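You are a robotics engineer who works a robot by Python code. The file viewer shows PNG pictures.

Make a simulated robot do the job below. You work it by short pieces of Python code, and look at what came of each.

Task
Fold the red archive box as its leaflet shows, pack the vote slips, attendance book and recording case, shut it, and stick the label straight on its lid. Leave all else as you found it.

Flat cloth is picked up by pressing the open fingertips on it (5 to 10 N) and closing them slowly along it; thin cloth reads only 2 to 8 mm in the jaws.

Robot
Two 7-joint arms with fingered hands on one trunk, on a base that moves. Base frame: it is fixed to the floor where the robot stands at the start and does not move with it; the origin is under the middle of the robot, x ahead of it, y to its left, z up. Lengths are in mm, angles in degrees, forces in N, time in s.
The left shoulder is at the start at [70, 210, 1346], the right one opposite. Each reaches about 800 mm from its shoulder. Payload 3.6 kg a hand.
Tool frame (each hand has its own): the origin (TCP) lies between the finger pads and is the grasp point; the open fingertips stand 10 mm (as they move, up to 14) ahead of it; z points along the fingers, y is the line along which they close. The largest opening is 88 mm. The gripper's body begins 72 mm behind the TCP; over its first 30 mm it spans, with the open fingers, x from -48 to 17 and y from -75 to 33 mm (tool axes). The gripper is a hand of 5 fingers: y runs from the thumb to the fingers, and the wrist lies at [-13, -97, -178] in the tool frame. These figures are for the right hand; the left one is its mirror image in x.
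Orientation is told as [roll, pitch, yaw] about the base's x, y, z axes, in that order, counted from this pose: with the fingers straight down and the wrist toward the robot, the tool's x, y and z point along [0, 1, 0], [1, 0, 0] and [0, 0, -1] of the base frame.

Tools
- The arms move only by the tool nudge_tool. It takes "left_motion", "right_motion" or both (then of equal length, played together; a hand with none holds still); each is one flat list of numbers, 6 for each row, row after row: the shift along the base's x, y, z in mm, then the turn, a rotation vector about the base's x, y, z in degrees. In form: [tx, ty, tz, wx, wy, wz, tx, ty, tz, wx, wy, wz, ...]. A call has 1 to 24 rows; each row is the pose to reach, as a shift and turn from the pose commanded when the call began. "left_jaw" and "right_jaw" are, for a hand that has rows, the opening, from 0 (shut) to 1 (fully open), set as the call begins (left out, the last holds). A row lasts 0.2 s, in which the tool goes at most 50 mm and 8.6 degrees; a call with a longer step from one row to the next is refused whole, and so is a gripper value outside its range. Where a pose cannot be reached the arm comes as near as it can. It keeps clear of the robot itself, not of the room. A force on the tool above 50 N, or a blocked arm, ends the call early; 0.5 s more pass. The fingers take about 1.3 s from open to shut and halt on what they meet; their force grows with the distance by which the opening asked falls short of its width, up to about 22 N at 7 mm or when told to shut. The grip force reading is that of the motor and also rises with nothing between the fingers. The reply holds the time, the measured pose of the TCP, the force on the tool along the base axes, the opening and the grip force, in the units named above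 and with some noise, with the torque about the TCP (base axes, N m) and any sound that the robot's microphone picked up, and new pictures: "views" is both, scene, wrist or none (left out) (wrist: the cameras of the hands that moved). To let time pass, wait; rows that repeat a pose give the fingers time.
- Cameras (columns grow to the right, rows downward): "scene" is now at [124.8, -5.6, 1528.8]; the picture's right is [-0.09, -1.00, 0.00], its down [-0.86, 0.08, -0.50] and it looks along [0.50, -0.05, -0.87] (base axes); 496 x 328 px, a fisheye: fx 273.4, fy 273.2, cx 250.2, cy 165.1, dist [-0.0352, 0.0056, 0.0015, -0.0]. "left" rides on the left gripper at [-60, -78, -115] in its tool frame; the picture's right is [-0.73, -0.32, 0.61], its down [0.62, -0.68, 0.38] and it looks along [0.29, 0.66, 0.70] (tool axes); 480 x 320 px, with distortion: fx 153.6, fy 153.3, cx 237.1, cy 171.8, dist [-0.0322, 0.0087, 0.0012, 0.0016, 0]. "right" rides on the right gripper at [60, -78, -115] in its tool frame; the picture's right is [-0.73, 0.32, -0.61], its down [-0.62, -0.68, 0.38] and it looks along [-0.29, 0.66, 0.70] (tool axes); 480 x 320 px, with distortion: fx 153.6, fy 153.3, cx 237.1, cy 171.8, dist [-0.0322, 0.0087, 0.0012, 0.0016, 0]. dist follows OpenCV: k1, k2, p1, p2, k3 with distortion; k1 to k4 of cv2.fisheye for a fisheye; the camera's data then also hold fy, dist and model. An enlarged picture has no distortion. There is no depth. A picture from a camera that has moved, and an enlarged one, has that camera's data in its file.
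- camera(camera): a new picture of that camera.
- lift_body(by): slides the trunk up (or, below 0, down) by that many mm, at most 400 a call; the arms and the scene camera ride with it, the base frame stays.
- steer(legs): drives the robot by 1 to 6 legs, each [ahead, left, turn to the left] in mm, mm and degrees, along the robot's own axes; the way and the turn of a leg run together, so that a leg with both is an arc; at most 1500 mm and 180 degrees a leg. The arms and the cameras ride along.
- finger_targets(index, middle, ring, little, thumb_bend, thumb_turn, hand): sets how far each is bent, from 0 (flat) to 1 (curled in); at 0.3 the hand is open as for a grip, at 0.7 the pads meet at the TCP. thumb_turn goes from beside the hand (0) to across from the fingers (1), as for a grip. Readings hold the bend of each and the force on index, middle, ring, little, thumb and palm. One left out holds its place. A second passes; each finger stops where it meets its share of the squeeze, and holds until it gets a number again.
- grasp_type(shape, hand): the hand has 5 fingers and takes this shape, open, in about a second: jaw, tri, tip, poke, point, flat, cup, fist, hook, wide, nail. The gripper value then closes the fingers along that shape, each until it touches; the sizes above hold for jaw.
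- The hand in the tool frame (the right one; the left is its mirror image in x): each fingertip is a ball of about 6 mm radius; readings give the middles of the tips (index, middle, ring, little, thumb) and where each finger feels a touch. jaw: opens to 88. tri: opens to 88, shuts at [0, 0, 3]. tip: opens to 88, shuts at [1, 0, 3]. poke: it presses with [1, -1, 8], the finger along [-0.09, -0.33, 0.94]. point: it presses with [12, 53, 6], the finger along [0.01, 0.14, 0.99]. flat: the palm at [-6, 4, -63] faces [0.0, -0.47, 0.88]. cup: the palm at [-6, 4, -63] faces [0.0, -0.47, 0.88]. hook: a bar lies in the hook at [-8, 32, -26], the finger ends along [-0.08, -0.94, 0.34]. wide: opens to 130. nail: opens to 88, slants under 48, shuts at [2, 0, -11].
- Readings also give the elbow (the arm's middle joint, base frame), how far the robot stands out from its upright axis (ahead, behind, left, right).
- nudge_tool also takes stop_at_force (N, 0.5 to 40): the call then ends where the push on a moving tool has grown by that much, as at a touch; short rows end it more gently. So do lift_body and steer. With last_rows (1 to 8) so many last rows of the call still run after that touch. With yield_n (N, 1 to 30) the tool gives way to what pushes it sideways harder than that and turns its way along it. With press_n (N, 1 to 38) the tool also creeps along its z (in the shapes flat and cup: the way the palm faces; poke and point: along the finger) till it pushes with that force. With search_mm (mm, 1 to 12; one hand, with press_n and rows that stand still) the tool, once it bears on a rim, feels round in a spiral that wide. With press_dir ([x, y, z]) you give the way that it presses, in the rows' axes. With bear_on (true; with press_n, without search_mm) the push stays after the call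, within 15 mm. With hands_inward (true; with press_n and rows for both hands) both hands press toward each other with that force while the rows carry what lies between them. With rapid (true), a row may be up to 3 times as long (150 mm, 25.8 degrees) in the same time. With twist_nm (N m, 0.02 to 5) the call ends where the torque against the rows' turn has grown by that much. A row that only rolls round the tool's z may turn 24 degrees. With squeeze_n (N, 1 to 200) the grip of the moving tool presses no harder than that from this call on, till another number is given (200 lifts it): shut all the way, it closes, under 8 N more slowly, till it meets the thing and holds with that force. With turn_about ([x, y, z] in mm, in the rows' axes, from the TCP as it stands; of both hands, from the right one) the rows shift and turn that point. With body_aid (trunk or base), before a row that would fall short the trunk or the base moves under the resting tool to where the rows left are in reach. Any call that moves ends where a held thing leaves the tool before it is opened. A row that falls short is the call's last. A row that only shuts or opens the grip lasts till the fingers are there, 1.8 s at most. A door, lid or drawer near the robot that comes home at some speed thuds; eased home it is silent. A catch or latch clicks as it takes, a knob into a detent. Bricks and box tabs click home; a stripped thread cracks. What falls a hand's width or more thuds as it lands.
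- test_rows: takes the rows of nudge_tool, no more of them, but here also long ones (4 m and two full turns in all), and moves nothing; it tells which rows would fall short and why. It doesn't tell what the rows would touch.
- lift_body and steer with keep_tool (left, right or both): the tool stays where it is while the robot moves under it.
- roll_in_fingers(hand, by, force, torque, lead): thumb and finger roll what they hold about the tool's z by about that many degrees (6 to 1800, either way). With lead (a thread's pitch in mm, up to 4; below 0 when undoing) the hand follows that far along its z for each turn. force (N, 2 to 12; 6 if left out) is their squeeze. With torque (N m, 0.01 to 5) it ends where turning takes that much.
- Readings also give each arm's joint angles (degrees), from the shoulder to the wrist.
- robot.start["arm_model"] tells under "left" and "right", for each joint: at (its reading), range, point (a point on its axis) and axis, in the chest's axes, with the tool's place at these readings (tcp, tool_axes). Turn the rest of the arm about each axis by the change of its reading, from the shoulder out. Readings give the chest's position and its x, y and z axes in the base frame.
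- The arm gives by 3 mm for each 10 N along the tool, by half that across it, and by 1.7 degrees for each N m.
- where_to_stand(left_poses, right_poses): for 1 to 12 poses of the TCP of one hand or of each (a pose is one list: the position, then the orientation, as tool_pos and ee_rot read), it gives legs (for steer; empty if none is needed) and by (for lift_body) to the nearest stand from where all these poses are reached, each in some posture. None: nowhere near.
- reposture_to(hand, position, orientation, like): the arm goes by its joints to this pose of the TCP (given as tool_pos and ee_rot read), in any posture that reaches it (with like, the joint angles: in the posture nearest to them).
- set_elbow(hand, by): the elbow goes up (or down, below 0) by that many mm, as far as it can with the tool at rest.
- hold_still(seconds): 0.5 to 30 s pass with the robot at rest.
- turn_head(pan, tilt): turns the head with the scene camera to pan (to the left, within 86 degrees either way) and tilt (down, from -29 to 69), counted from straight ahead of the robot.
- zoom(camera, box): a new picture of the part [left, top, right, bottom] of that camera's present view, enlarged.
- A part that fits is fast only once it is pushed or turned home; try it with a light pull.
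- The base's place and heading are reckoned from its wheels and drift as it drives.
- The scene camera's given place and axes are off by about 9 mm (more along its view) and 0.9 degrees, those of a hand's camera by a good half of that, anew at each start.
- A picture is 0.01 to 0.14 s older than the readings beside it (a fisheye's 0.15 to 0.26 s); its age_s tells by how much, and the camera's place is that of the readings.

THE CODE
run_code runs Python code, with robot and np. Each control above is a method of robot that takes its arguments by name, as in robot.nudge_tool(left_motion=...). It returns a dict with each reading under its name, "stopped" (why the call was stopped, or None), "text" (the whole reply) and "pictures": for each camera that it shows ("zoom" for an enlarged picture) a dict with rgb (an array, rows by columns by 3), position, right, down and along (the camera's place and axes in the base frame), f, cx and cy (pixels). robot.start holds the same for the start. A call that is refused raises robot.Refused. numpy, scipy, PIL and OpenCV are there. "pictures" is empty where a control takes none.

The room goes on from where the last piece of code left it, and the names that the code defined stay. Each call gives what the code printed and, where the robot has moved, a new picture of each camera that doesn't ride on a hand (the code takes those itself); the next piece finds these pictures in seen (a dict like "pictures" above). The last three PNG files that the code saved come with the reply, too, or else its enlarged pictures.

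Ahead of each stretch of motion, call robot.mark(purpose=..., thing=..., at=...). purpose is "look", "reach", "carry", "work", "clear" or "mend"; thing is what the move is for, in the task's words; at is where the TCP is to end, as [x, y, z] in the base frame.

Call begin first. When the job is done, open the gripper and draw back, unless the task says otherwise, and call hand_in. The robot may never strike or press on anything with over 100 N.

Request:
begin()

```text
The code runs in /workdir/runs/start0.
clock: 0.0
left_tool_pos: [418.6, 282.0, 940.9]
left_ee_rot: [0.0, 0.2, 0.0]
left_ft_force: [-0.1, -0.3, -0.1]
left_torque: [0.03, -0.01, -0.01]
left_gripper_width: 87.8
left_finger_force: 0.0
left_shape: jaw
left_bend: [0.3, 0.3, 0.3, 0.3, 0.3, 0.97]
left_finger forces: [0.0, 0.0, 0.0, 0.0, 0.0, 0.0]
left_fingertips: [[-4.2, 49.2, 2.4], [9.7, 50.4, 3.2], [23.5, 50.2, -0.2], [36.1, 48.4, -16.8], [0.1, -49.2, 0.5]]
left_joint angles: [-12.3, 37.1, -6.7, 120.5, 19.5, -64.8, 25.3]
left_elbow: [44.8, 393.5, 1100.9]
right_tool_pos: [439.7, -101.2, 952.5]
right_ee_rot: [-0.1, 0.2, 0.1]
right_ft_force: [-1.2, 0.5, -0.5]
right_torque: [0.01, -0.02, -0.03]
right_gripper_width: 87.4
right_finger_force: 0.0
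right_shape: jaw
right_bend: [0.3, 0.3, 0.3, 0.3, 0.3, 0.97]
right_finger forces: [0.0, 0.1, 0.0, 0.1, 0.0, 0.0]
right_fingertips: [[4.9, 49.6, 1.2], [-9.1, 49.4, 3.1], [-23.1, 50.1, -0.2], [-36.3, 47.6, -15.4], [0.0, -50.2, 1.4]]
right_joint angles: [-0.6, 7.7, -24.4, 117.9, -9.1, -80.7, 25.5]
right_elbow: [92.9, -239.8, 1042.3]
trunk travel left (down, up): [-882.0, 58.0]
robot x, y, heading: [3.0, -2.0, -0.2]
stands out: [503.0, 267.0, 468.0, 301.0]
chest position: [1.2, 1.2, 1345.7]
chest axes: [[1.0, 0.0, -0.0014], [0.0, 1.0, -0.0008], [0.0014, 0.0008, 1.0]]
head pan, tilt: [-5.3, 60.0]
at 0 s; pictures: scene
```

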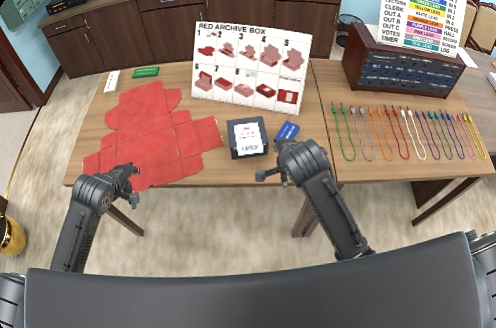

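```python
import numpy as np, cv2
from PIL import Image
print(robot.start.keys())
print(robot.start['pictures'].keys())
p=robot.start['pictures']['scene']
print({k:v for k,v in p.items() if k!='rgb'})
r=robot.zoom(camera='scene', box=[185,15,315,120])
print(r['text'])
r=robot.zoom(camera='scene', box=[70,60,240,200])
r=robot.zoom(camera='scene', box=[215,100,315,175])
```

```text
dict_keys(['stopped', 'text', 'clock', 'left_tool_pos', 'left_ee_rot', 'left_ft_force', 'left_torque', 'left_gripper_width', 'left_finger_force', 'left_shape', 'left_bend', 'left_finger forces', 'left_fingertips', 'left_joint angles', 'left_elbow', 'right_tool_pos', 'right_ee_rot', 'right_ft_force', 'right_torque', 'right_gripper_width', 'right_finger_force', 'right_shape', 'right_bend', 'right_finger forces', 'right_fingertips', 'right_joint angles', 'right_elbow', 'trunk travel left (down, up)', 'robot x, y, heading', 'stands out', 'chest position', 'chest axes', 'head pan, tilt', 'pictures', 'arm_model'])
dict_keys(['scene', 'right', 'left'])
{'position': array([ 124.8,   -5.6, 1528.8]), 'right': array([-9.230e-02, -9.957e-01,  9.000e-04]), 'down': array([-0.8631,  0.0795, -0.4988]), 'along': array([ 0.4966, -0.0468, -0.8667]), 'f': 273.4, 'cx': 250.2, 'cy': 165.1, 'fy': 273.2, 'dist': array([-0.0352,  0.0056,  0.0015, -0.    ]), 'model': 'fisheye', 'age_s': 0.201}
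3.29 times; it has an f, cx and cy of its own
at 0 s; pictures: 002_zoom.png, 003_zoom.png, 004_zoom.png
```

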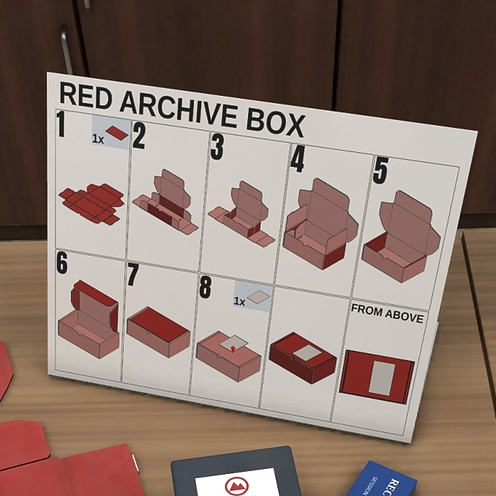

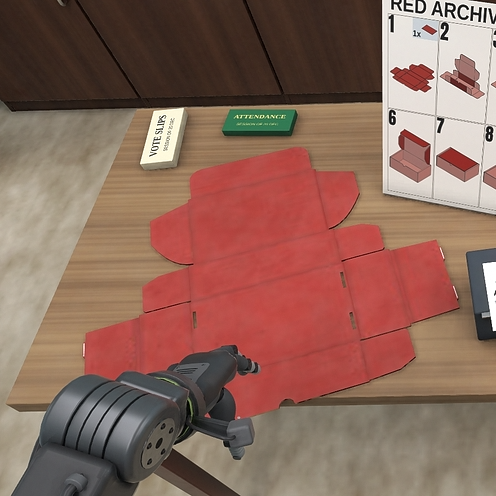

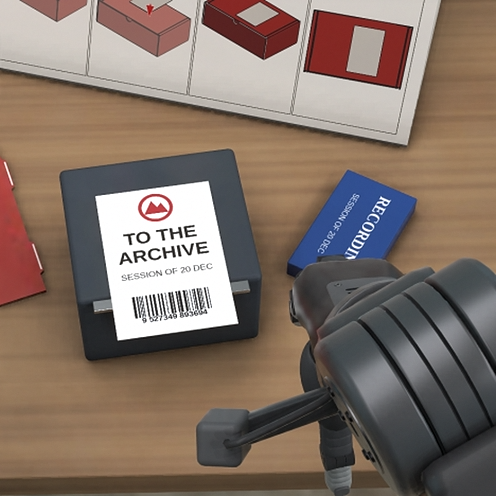

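```python
def Z(box,name=None,cam='scene',scale=2):
    r=robot.zoom(camera=cam, box=box)
    p=r['pictures']['zoom']
    if name:
        im=Image.fromarray(p['rgb']); 
        im=im.resize((im.width*scale,im.height*scale),Image.LANCZOS); im.save(name)
    return p
a=Z([194,36,254,80],'a.png')
b=Z([248,42,308,86],'b.png')
c=Z([190,66,250,110],'c.png')
```

```text
at 0 s; pictures: a.png, b.png, c.png
```

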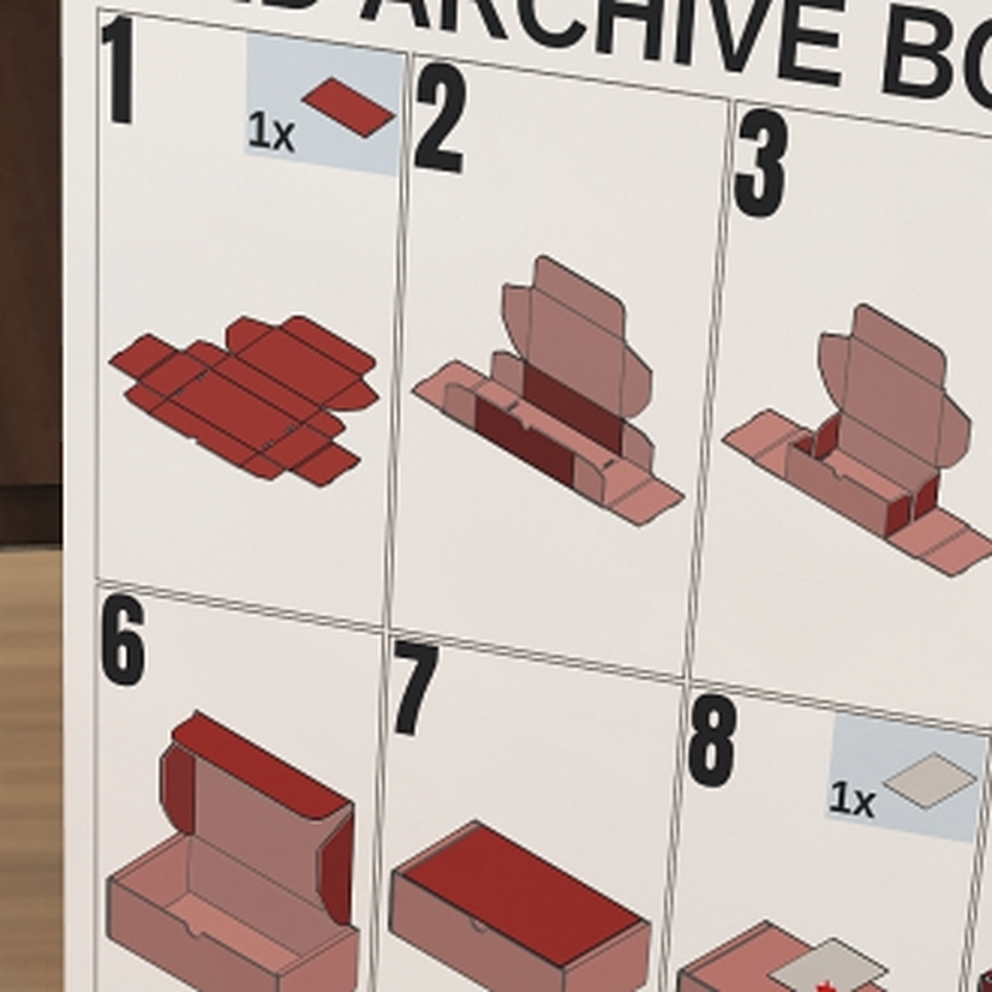

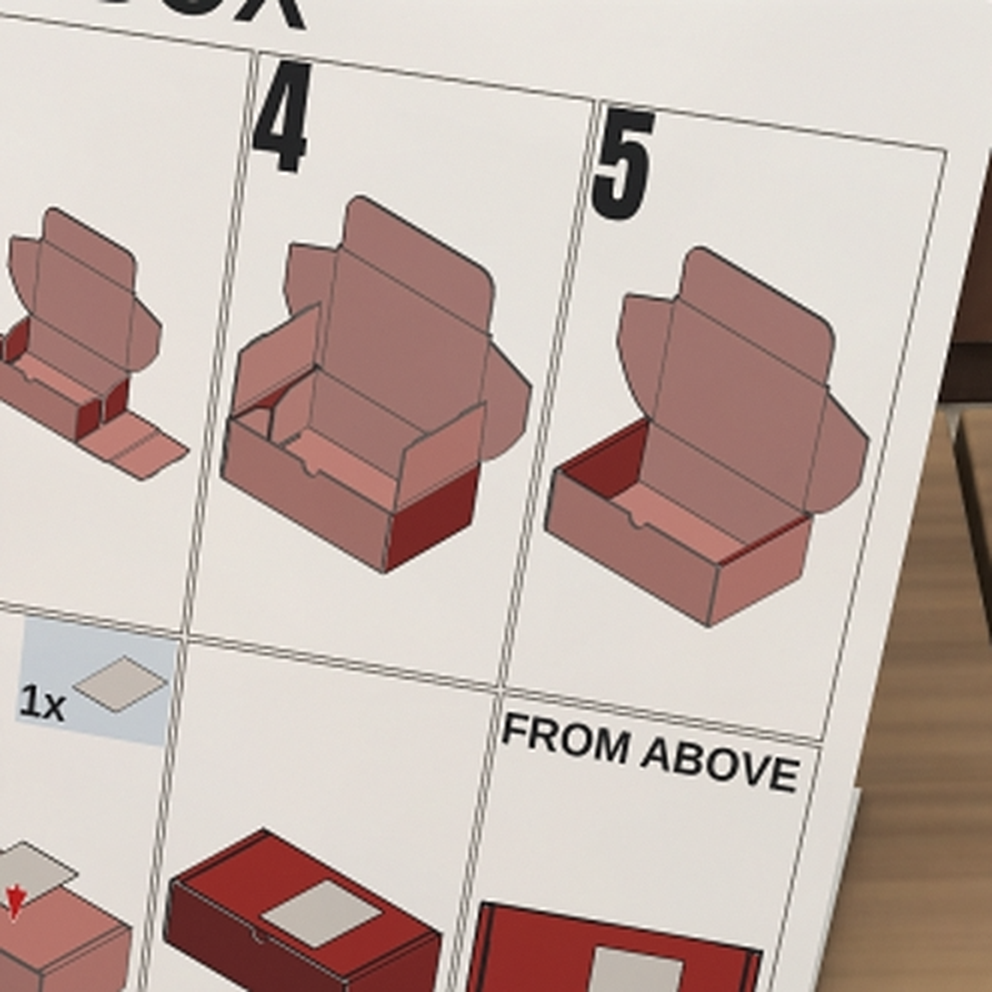

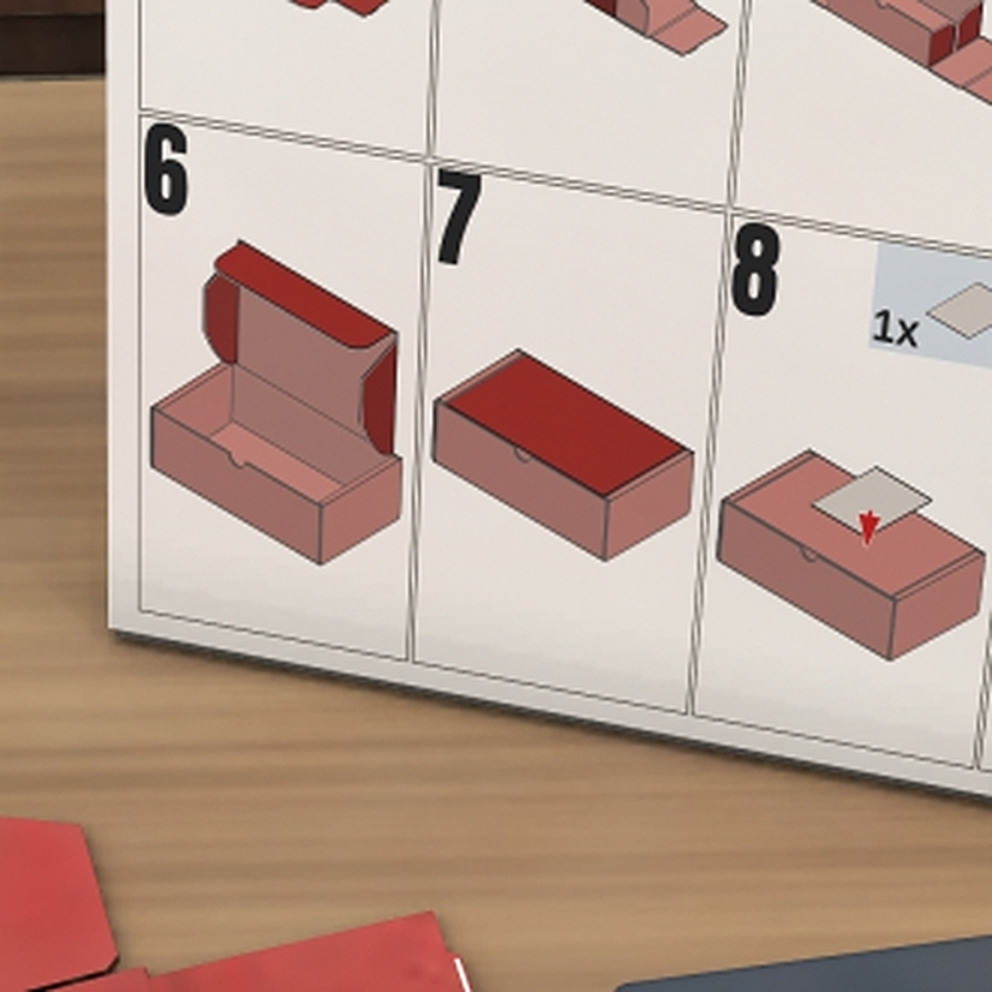

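```python
a=Z([250,76,305,116],'a.png')
b=Z([150,100,235,190],'b.png')
c=Z([95,72,190,140],'c.png')
```

```text
at 0 s; pictures: a.png, b.png, c.png
```

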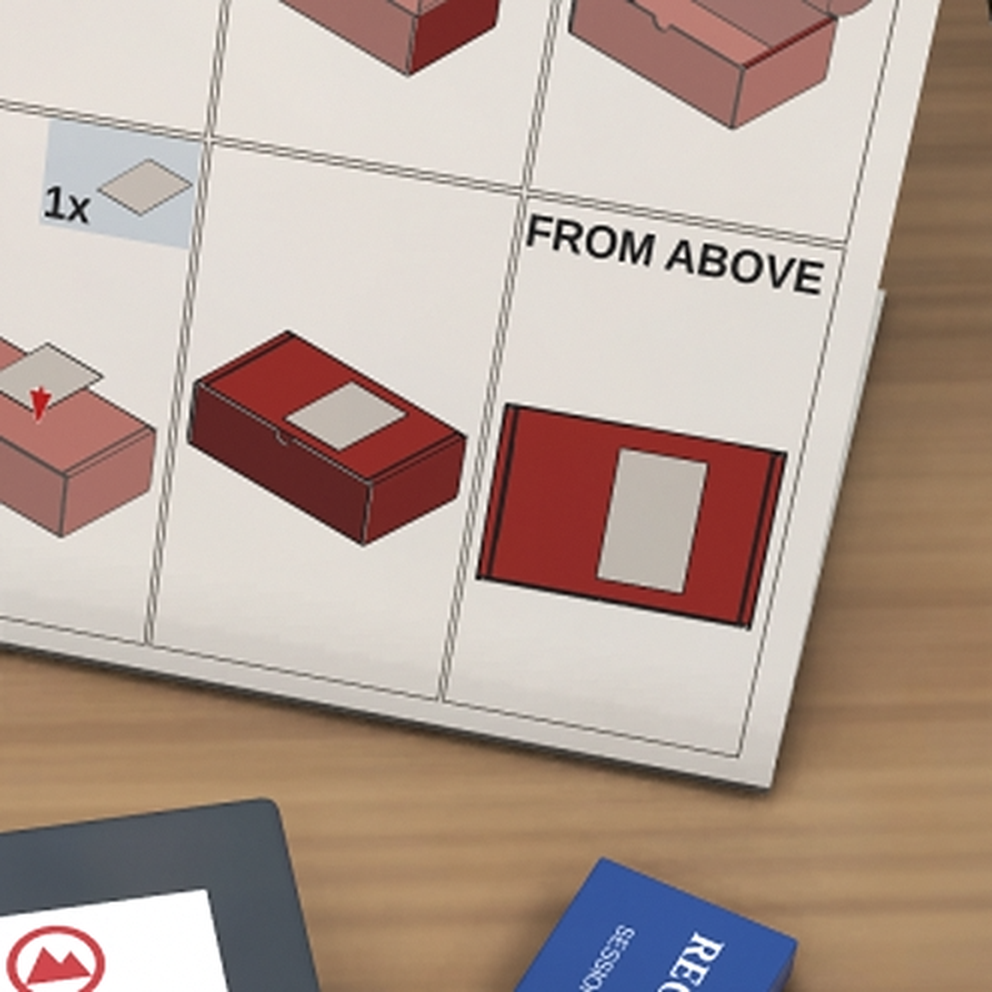

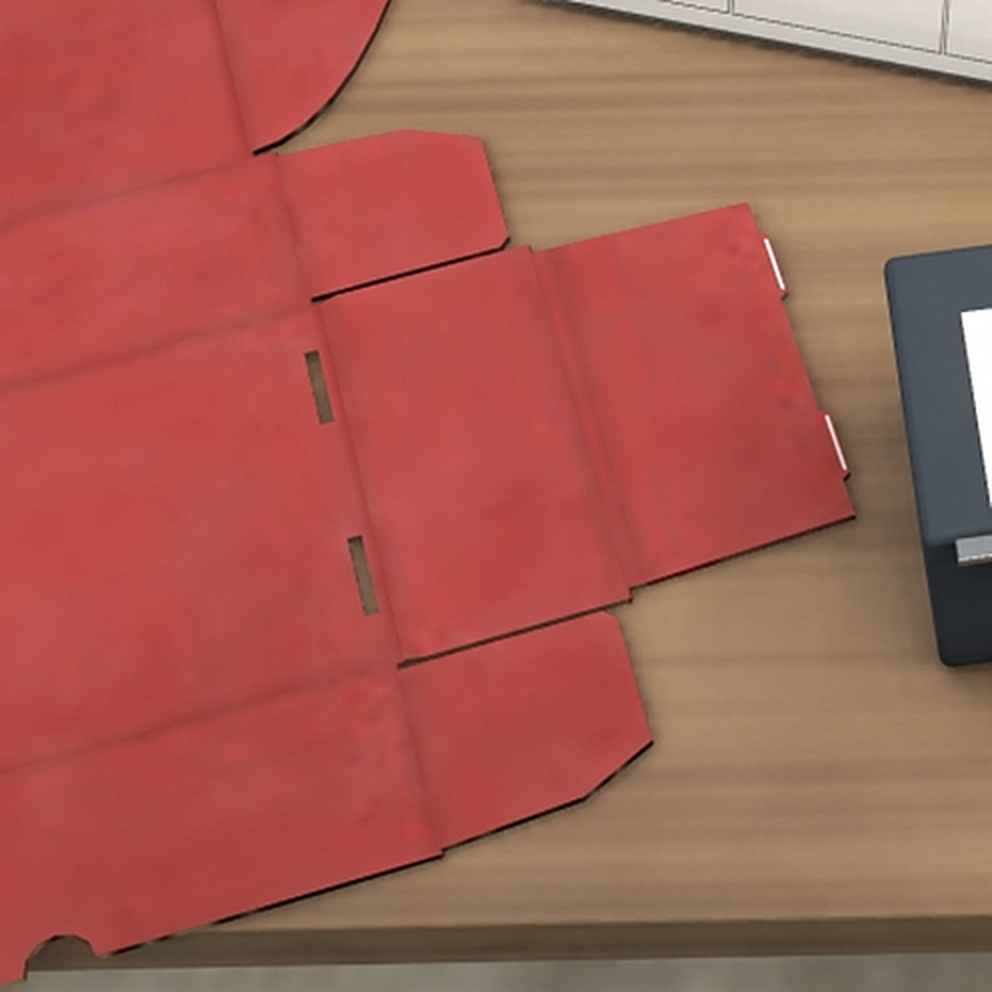

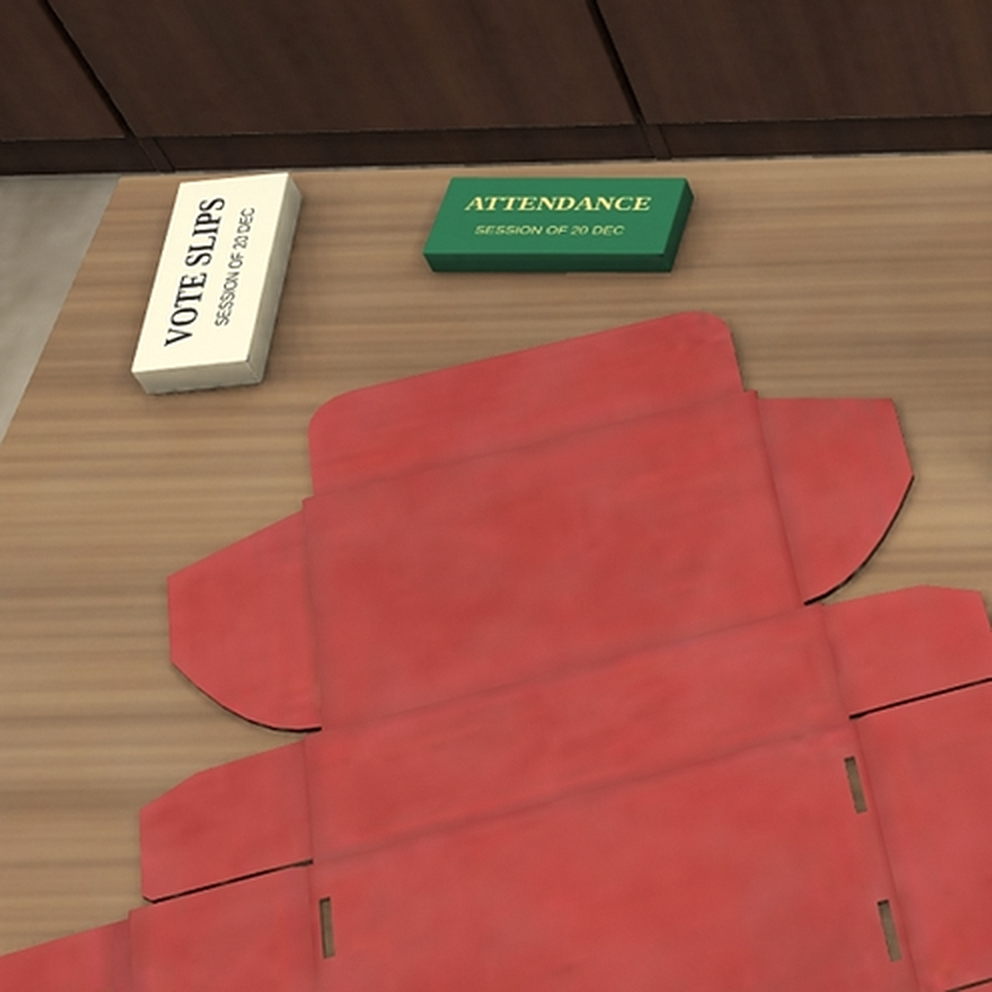

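```python
def C(cam,name=None,scale=2):
    r=robot.camera(camera=cam); p=r['pictures'][cam]
    if name:
        im=Image.fromarray(p['rgb']); im=im.resize((im.width*scale,im.height*scale),Image.LANCZOS); im.save(name)
    return p
L0=C('left','a.png'); R0=C('right','b.png'); S0=C('scene','c.png')
for p in (L0,R0): print({k:v for k,v in p.items() if k!='rgb'})
print(robot.start['arm_model'])
```

```text
{'position': array([ 340.9,  221. , 1055.3]), 'right': array([-0.325 , -0.726 , -0.6061]), 'down': array([-0.6817,  0.624 , -0.382 ]), 'along': array([ 0.6556,  0.2889, -0.6976]), 'f': 153.6, 'cx': 237.1, 'cy': 171.8, 'fy': 153.3, 'dist': array([-0.0322,  0.0087,  0.0012,  0.0016,  0.    ]), 'model': 'radial', 'age_s': 0.046}
{'position': array([ 362.2,  -41.8, 1068.1]), 'right': array([ 0.3228, -0.7258,  0.6075]), 'down': array([-0.6826, -0.6231, -0.3818]), 'along': array([ 0.6556, -0.2914, -0.6966]), 'f': 153.6, 'cx': 237.1, 'cy': 171.8, 'fy': 153.3, 'dist': array([-0.0322,  0.0087,  0.0012,  0.0016,  0.    ]), 'model': 'radial', 'age_s': 0.057}
{'left': {'at': [-12.34, 37.13, -6.7, 120.46, 19.5, -64.79, 25.26], 'range': [[-66.0, 170.0], [-23.0, 147.0], [-147.0, 147.0], [2.0, 144.0], [-164.0, 164.0], [-81.0, 81.0], [-172.0, 172.0]], 'point': [[68.2, 141.3, 0.3], [68.2, 209.2, 0.4], [52.6, 264.9, -71.3], [44.0, 391.9, -246.6], [138.7, 369.7, -256.0], [318.8, 293.2, -225.6], [352.0, 293.3, -269.4]], 'axis': [[0.0, -1.0, -0.0008], [0.9772, 0.0002, -0.2124], [0.1693, -0.6043, 0.7786], [-0.2413, -0.7914, -0.5617], [-0.9095, 0.3862, -0.1535], [-0.3404, -0.9042, -0.2581], [-0.6032, -0.0006, 0.7976]], 'slides': [False, False, False, False, False, False, False], 'tcp': [416.0, 280.8, -403.2], 'tool_axes': [[0.0, 1.0, 0.0007], [1.0, 0.0, 0.0017], [0.0017, 0.0007, -1.0]]}, 'right':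 {'at': [-0.61, 7.69, -24.39, 117.94, -9.1, -80.7, 25.47], 'range': [[-66.0, 170.0], [-23.0, 147.0], [-147.0, 147.0], [2.0, 144.0], [-164.0, 164.0], [-81.0, 81.0], [-172.0, 172.0]], 'point': [[68.2, -143.4, 0.1], [68.2, -211.3, 0.1], [67.3, -223.6, -91.1], [91.8, -240.2, -305.8], [179.3, -198.6, -294.1], [339.4, -114.6, -213.2], [372.6, -114.6, -257.1]], 'axis': [[0.0, -1.0, -0.0008], [-1.0, 0.0, 0.0093], [-0.0093, -0.133, -0.9911], [0.414, -0.9027, 0.1173], [0.8085, 0.4239, 0.4083], [0.3427, -0.9031, 0.2589], [0.6028, 0.0, -0.7979]], 'slides': [False, False, False, False, False, False, False], 'tcp': [436.6, -102.0, -390.9], 'tool_axes': [[0.0005, 1.0, 0.0003], [1.0, -0.0005, 0.0012], [0.0012, 0.0003, -1.0]]}}
at 0 s; pictures: a.png, b.png, c.png
```

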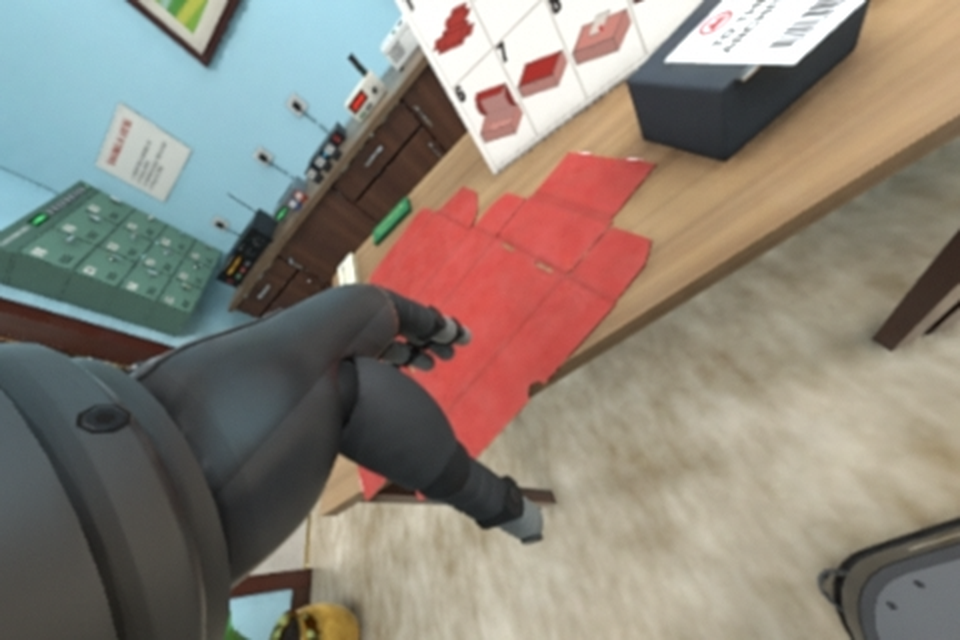

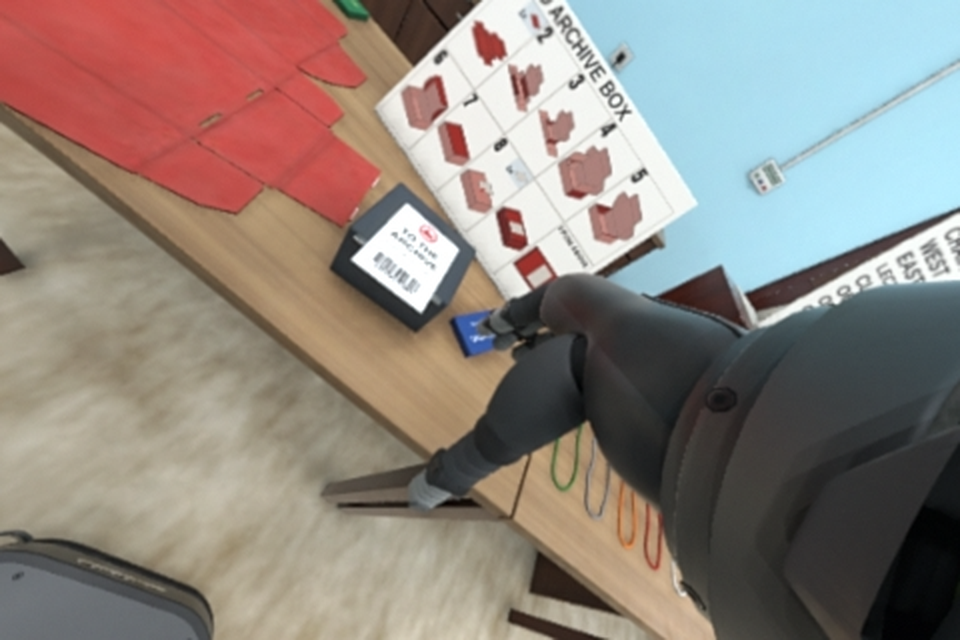

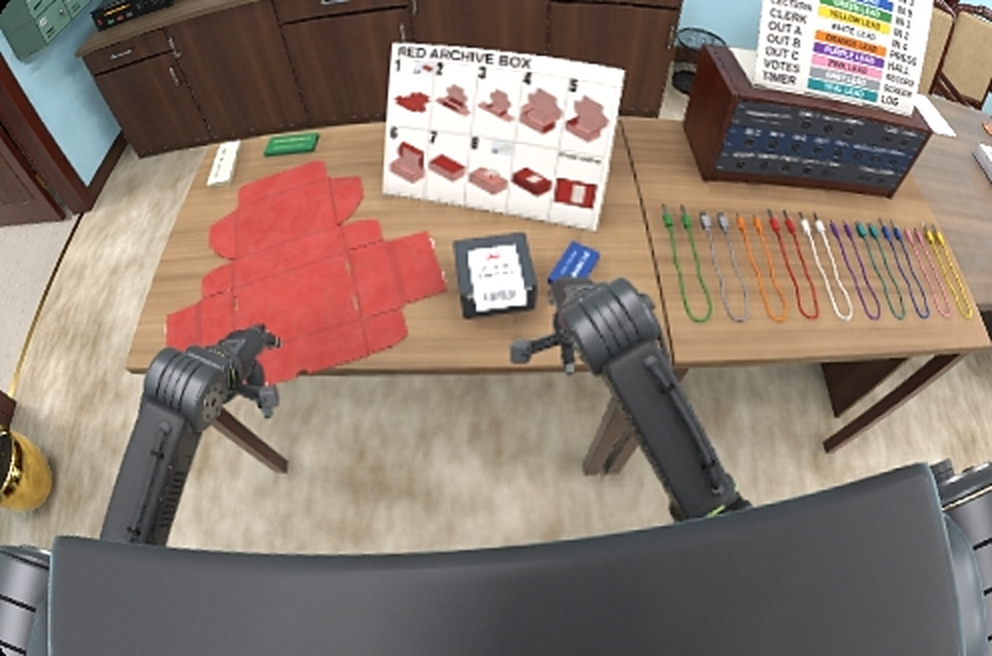

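```python
def ray(p,u,v):
    fy=p.get('fy',p['f'])
    x=(u-p['cx'])/p['f']; y=(v-p['cy'])/fy
    m=p.get('model',None); d=p.get('dist',None)
    if d is not None and np.any(np.array(d)!=0):
        K=np.array([[p['f'],0,p['cx']],[0,fy,p['cy']],[0,0,1.]])
        pt=np.array([[[u,v]]],float)
        if m=='fisheye': x,y=cv2.fisheye.undistortPoints(pt,K,np.array(d,float))[0,0]
        else: x,y=cv2.undistortPoints(pt,K,np.array(d,float))[0,0]
    r=np.array(p['right'])*x+np.array(p['down'])*y+np.array(p['along'])
    return np.array(p['position'],float), r/np.linalg.norm(r)
def proj(p,X):
    X=np.atleast_2d(np.array(X,float))-p['position']
    x=X@p['right']; y=X@p['down']; z=X@p['along']
    fy=p.get('fy',p['f']); d=p.get('dist',None); m=p.get('model',None)
    if d is not None and m=='fisheye':
        r=np.hypot(x,y)+1e-9; th=np.arctan2(r,z)
        td=th*(1+d[0]*th**2+d[1]*th**4+d[2]*th**6+d[3]*th**8)
        a=x/r*td; b=y/r*td
    else:
        z=np.where(z<1,1,z)
        a=x/z; b=y/z
        if d is not None and len(d)==5:
            r2=np.minimum(a*a+b*b,6); k=1+d[0]*r2+d[1]*r2**2+d[4]*r2**3
            a,b=a*k+2*d[2]*a*b+d[3]*(r2+2*a*a), b*k+d[2]*(r2+2*b*b)+2*d[3]*a*b
    return np.stack([p['cx']+p['f']*a,p['cy']+fy*b],1)
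def onz(p,u,v,z):
    o,r=ray(p,u,v); return o+r*(z-o[2])/r[2]
def tri(obs):
    A=np.zeros((3,3)); b=np.zeros(3); R=[]
    for p,u,v in obs:
        o,r=ray(p,u,v); M=np.eye(3)-np.outer(r,r); A+=M; b+=M@o; R.append((o,M))
    X=np.linalg.solve(A,b)
    return X,[round(float(np.linalg.norm(M@(X-o))),1) for o,M in R]
np.set_printoptions(precision=1,suppress=True,linewidth=160)
zs=Z([150,100,235,190],'a.png')
print({k:v for k,v in zs.items() if k!='rgb'},zs['rgb'].shape)
zl=Z([235,65,345,165],'b.png',cam='left')
zr=Z([80,20,200,125],'c.png',cam='right')
print(zl['rgb'].shape,zr['rgb'].shape)
```

```text
{'position': array([ 124.8,   -5.6, 1528.8]), 'right': array([-0.1, -1. ,  0. ]), 'down': array([-0.9,  0.1, -0.5]), 'along': array([ 0.5, -0. , -0.9]), 'f': 1403.7, 'cx': 563.9, 'cy': 360.3, 'age_s': 0.201} (496, 496, 3)
(320, 480, 3) (320, 480, 3)
at 0 s; pictures: a.png, b.png, c.png
```

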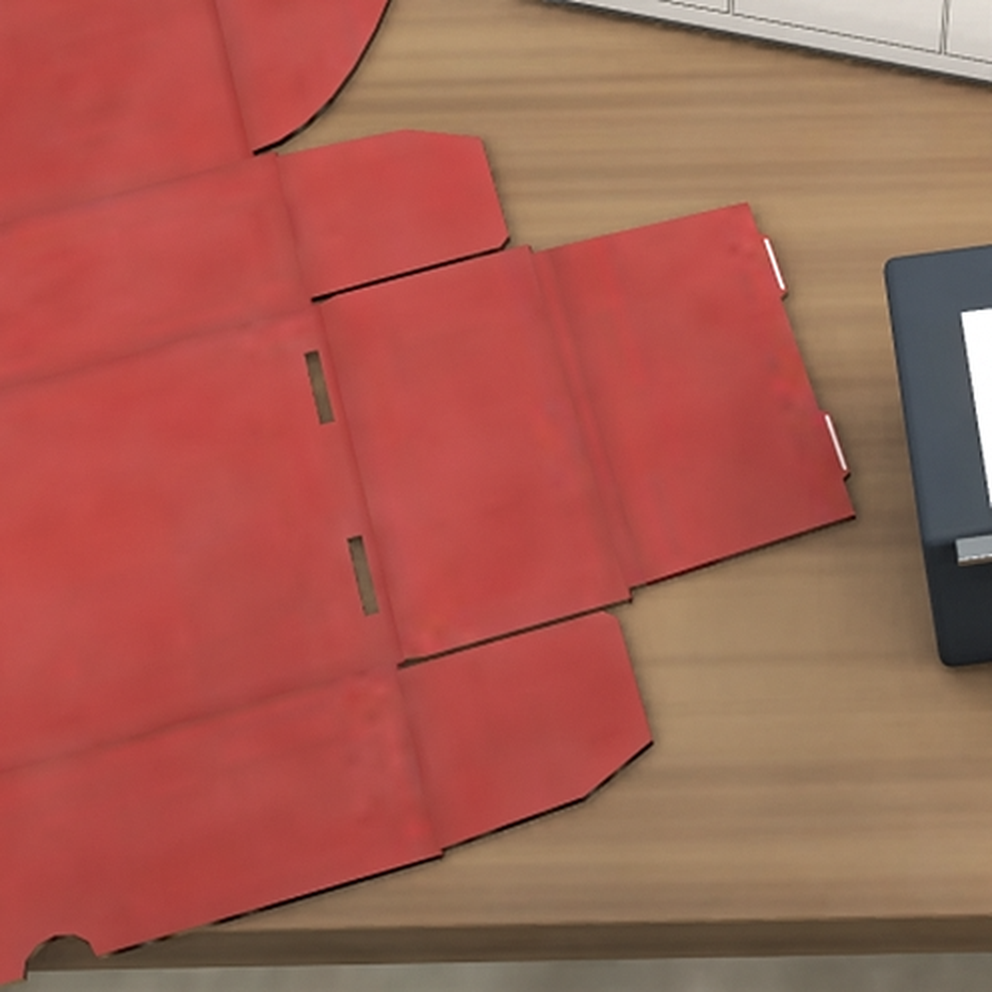

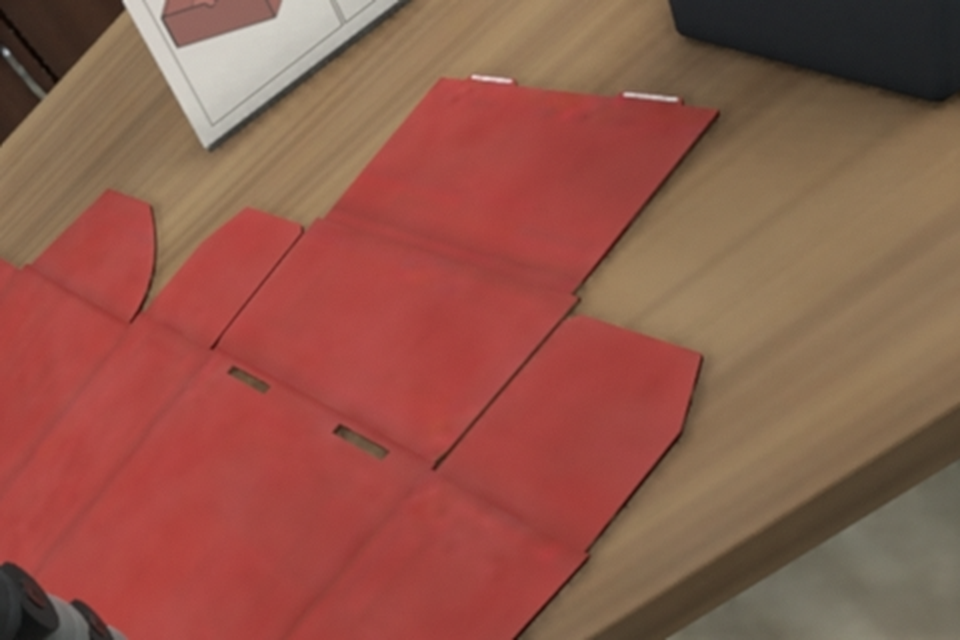

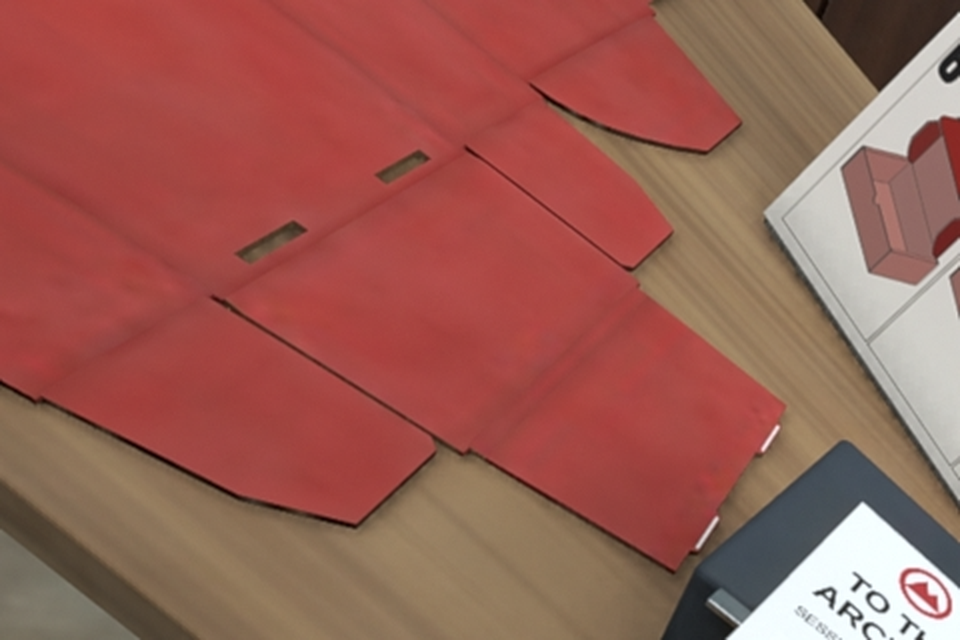

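```python
def h(p,u,v,s=2): return (p,(u+.5)/s-.5,(v+.5)/s-.5)
pts={'slot near':[(363,575),(361,441),(271,241)],
'slot far':[(319,387),(249,379),(403,167)],
'inner near corner':[(855,516),(719,111),(674,570)],
'inner far corner':[(747,204),(440,78),(785,406)],
'ear corner':[(653,741),(702,355),(356,523)],
'front corner':[(443,854),(588,556),(36,400)],
'base FR':[(398,664),(434,468),(212,296)],
'base BR':[(312,299),(212,348),(465,147)],
'back ear corner':[(484,138),(247,208),(673,232)],
}
for k,v in pts.items():
    o=[h(zs,*v[0]),h(zl,*v[1]),h(zr,*v[2])]
    print(k,tri(o),'LR',tri(o[1:]))
```

```text
slot near (array([628.6, 202.1, 779. ]), [11.1, 7.3, 6.1]) LR (array([628.7, 208.6, 778.2]), [3.3, 3.3])
slot far (array([704.4, 219.5, 779.7]), [10.9, 6.9, 5.6]) LR (array([705.6, 226. , 778.6]), [2.6, 2.6])
inner near corner (array([635.5,  43.8, 779.1]), [9.7, 5.2, 8.2]) LR (array([629.2,  49.7, 783.8]), [3.9, 3.9])
inner far corner (array([769. ,  75.3, 779.5]), [9.7, 3.7, 7.5]) LR (array([761.4,  80.6, 783.9]), [2.3, 2.3])
ear corner (array([559.2, 110.1, 777.5]), [10.4, 6.9, 7.7]) LR (array([556.3, 115.7, 779.6]), [4.6, 4.6])
front corner (array([526.6, 174.8, 775.8]), [11.6, 8.4, 6.8]) LR (array([525.6, 181.5, 775.4]), [4.5, 4.5])
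base FR (array([594.5, 189.9, 777.7]), [11.0, 7.3, 6.2]) LR (array([593.9, 196.1, 777.3]), [3.6, 3.6])
base BR (array([741.4, 223.6, 779.8]), [10.9, 6.7, 5.6]) LR (array([742.3, 229.9, 778.9]), [2.4, 2.4])
back ear corner (array([808.5, 167.8, 778.8]), [11.1, 5.5, 6.7]) LR (array([805.5, 173.3, 780.4]), [2.0, 2.0])
at 0 s; pictures: none, as the robot has not moved
```

```python
def ortho(p,z,x0,x1,y0,y1,s=1.5,ang=0,c=(0,0)):
    # image up = +x, left = +y (in frame rotated by ang about c)
    xs=np.arange(x1,x0,-1/s); ys=np.arange(y1,y0,-1/s)
    Y,X=np.meshgrid(ys,xs)
    ca,sa=np.cos(np.radians(ang)),np.sin(np.radians(ang))
    P=np.stack([c[0]+ca*X-sa*Y,c[1]+sa*X+ca*Y,np.full(X.shape,z)],-1).reshape(-1,3)
    uv=proj(p,P).reshape(X.shape+(2,)).astype(np.float32)
    return cv2.remap(p['rgb'],uv[...,0],uv[...,1],cv2.INTER_CUBIC), (uv[...,0]>=0)&(uv[...,0]<p['rgb'].shape[1]-1)&(uv[...,1]>=0)&(uv[...,1]<p['rgb'].shape[0]-1)
def grid(im,x0,x1,y0,y1,s,step=50):
    im=im.copy()
    for x in np.arange(np.ceil(x0/step)*step,x1,step):
        r=int(round((x1-x)*s)); cv2.line(im,(0,r),(12,r),(255,255,0),1); cv2.putText(im,str(int(x)),(14,r+4),0,0.4,(255,255,0),1)
        for y in np.arange(np.ceil(y0/step)*step,y1,step):
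            cv2.circle(im,(int(round((y1-y)*s)),r),1,(0,255,255),-1)
    for y in np.arange(np.ceil(y0/step)*step,y1,step):
        c=int(round((y1-y)*s)); cv2.line(im,(c,0),(c,12),(255,255,0),1); cv2.putText(im,str(int(y)),(c-12,26),0,0.4,(255,255,0),1)
    return im
def mosaic(ps,z,x0,x1,y0,y1,s=1.5,ang=0,c=(0,0),name='a.png',step=50):
    out=None
    for p in ps:
        im,m=ortho(p,z,x0,x1,y0,y1,s,ang,c)
        if out is None: out=im.copy()
        else: out[m]=im[m]
    Image.fromarray(grid(out,x0,x1,y0,y1,s,step)).save(name); return out
tiles=[Z(b) for b in ([55,50,330,205],[55,120,150,205],[80,55,175,140],[140,75,235,160],[140,115,235,200],[215,100,315,180])]
o=mosaic(tiles,778,430,1200,-250,720,s=1.2)
```

```text
at 0 s; pictures: a.png
```

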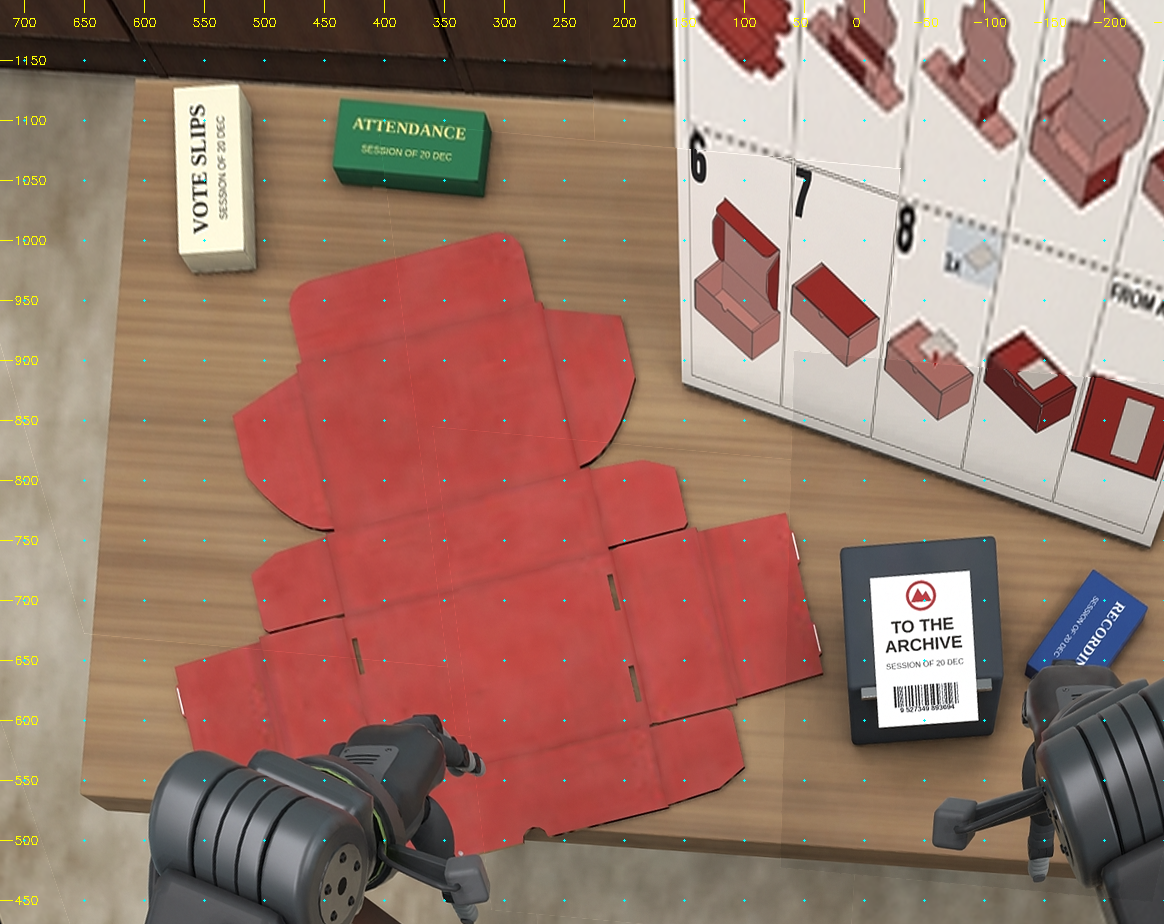

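```python
o=mosaic(tiles,778,-190,380,-290,290,s=2,ang=13.3,c=(643,310),step=20)
```

```text
at 0 s; pictures: a.png
```

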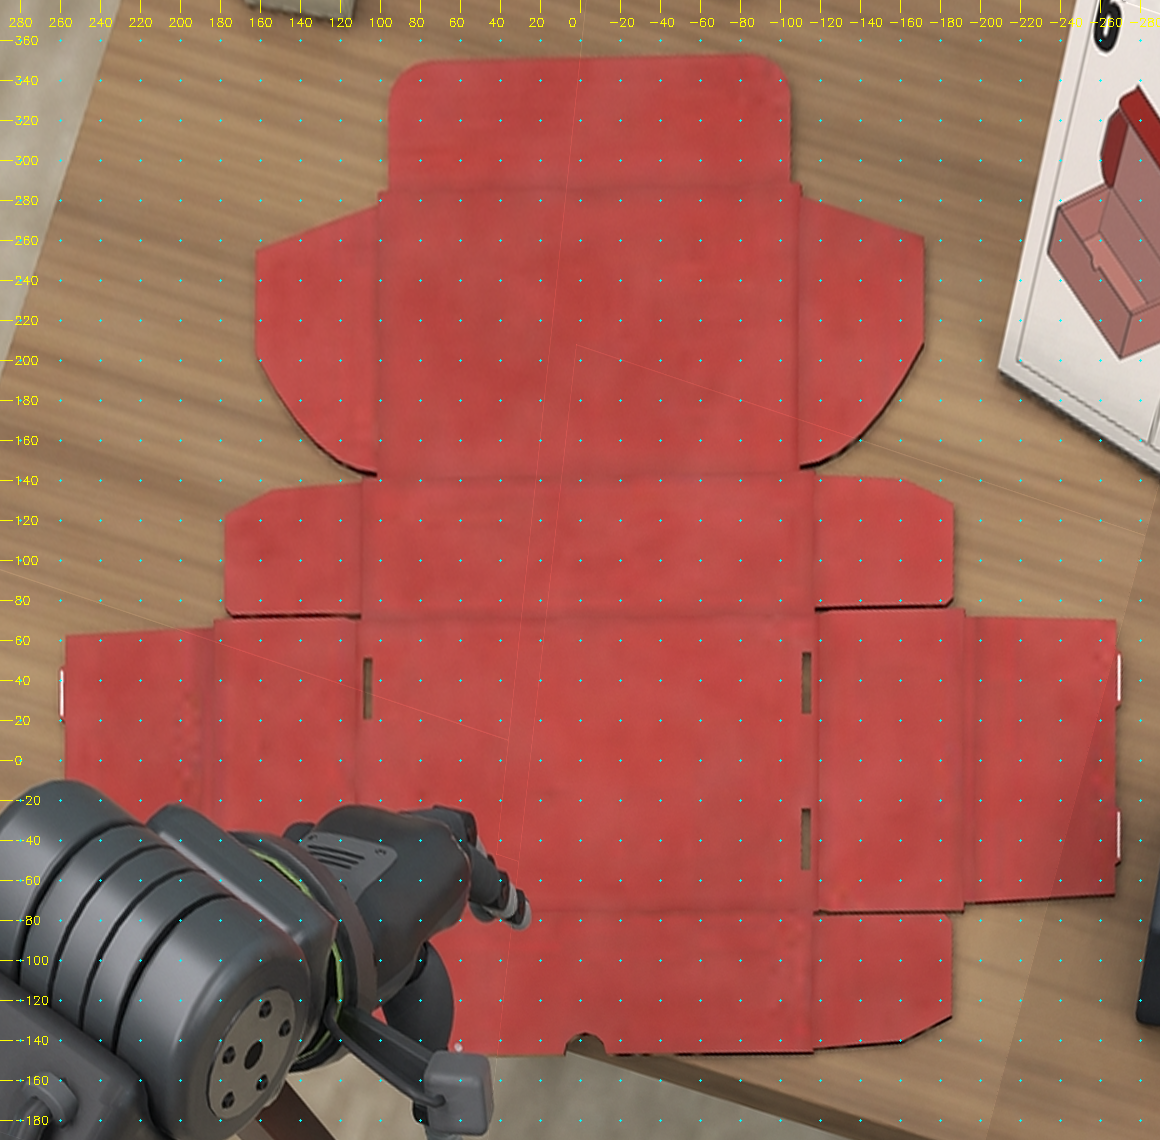

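```python
a=Z([290,65,335,95],'a.png',cam='left')
b=Z([165,85,205,120],'b.png',cam='right')
c=Z([165,170,285,260],'c.png',cam='left')
```

```text
at 0 s; pictures: a.png, b.png, c.png
```

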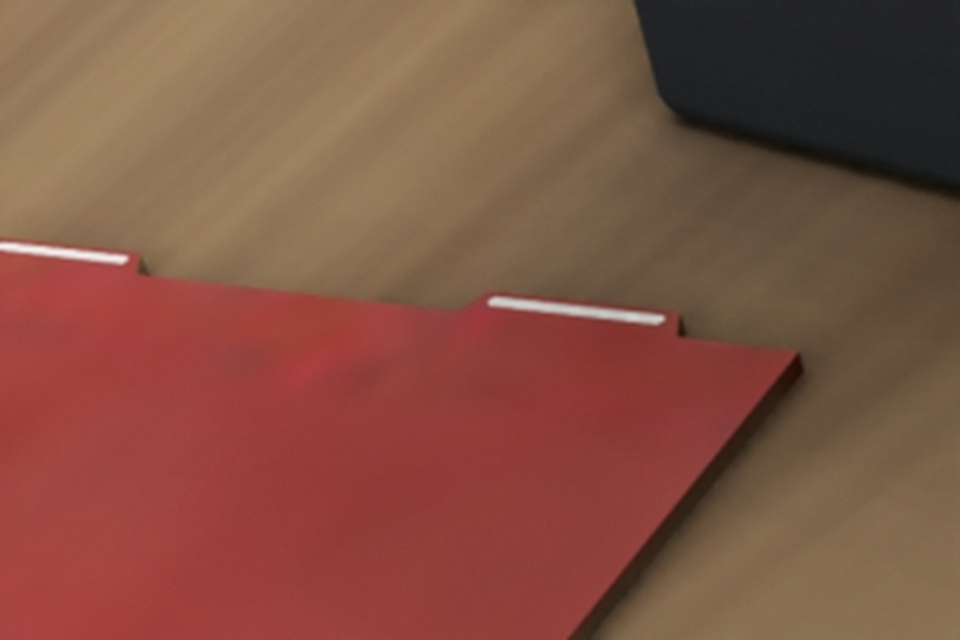

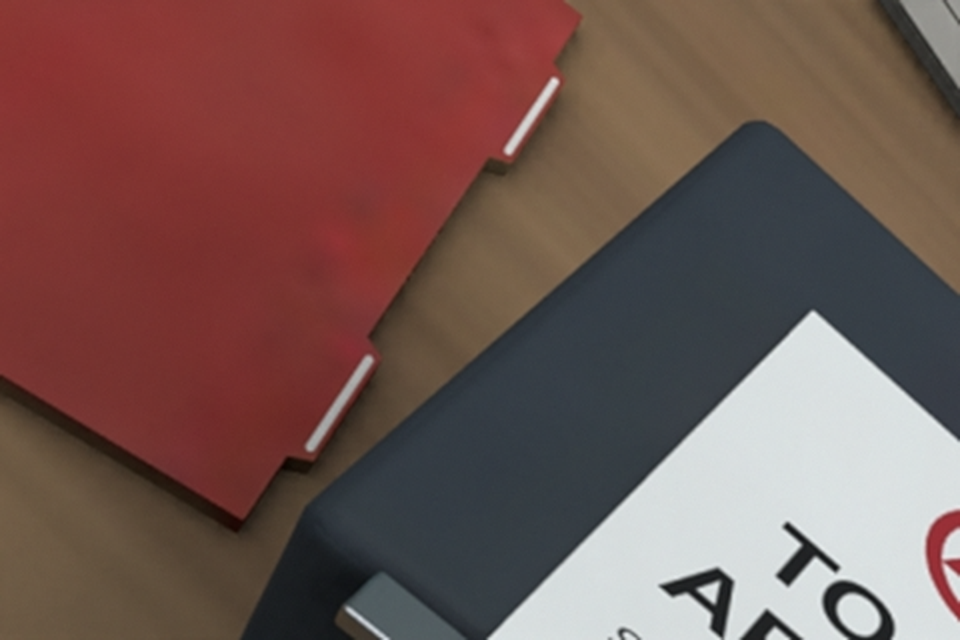

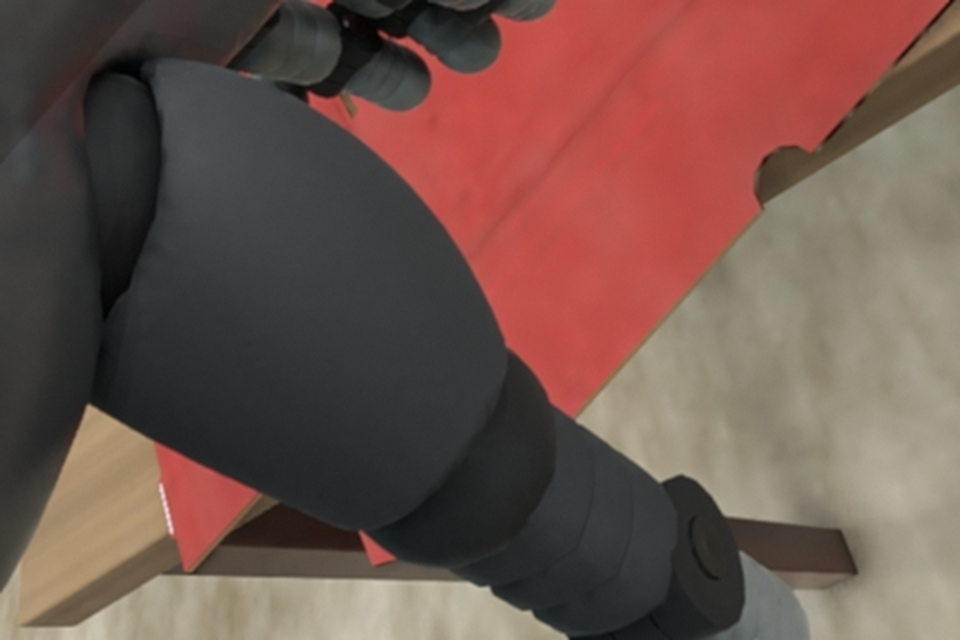

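```python
a=Z([180,130,300,280],'a.png',cam='right')
b=Z([300,0,440,90],'b.png',cam='left')
c=Z([160,85,250,170],'c.png',cam='right')
```

```text
at 0 s; pictures: a.png, b.png, c.png
```

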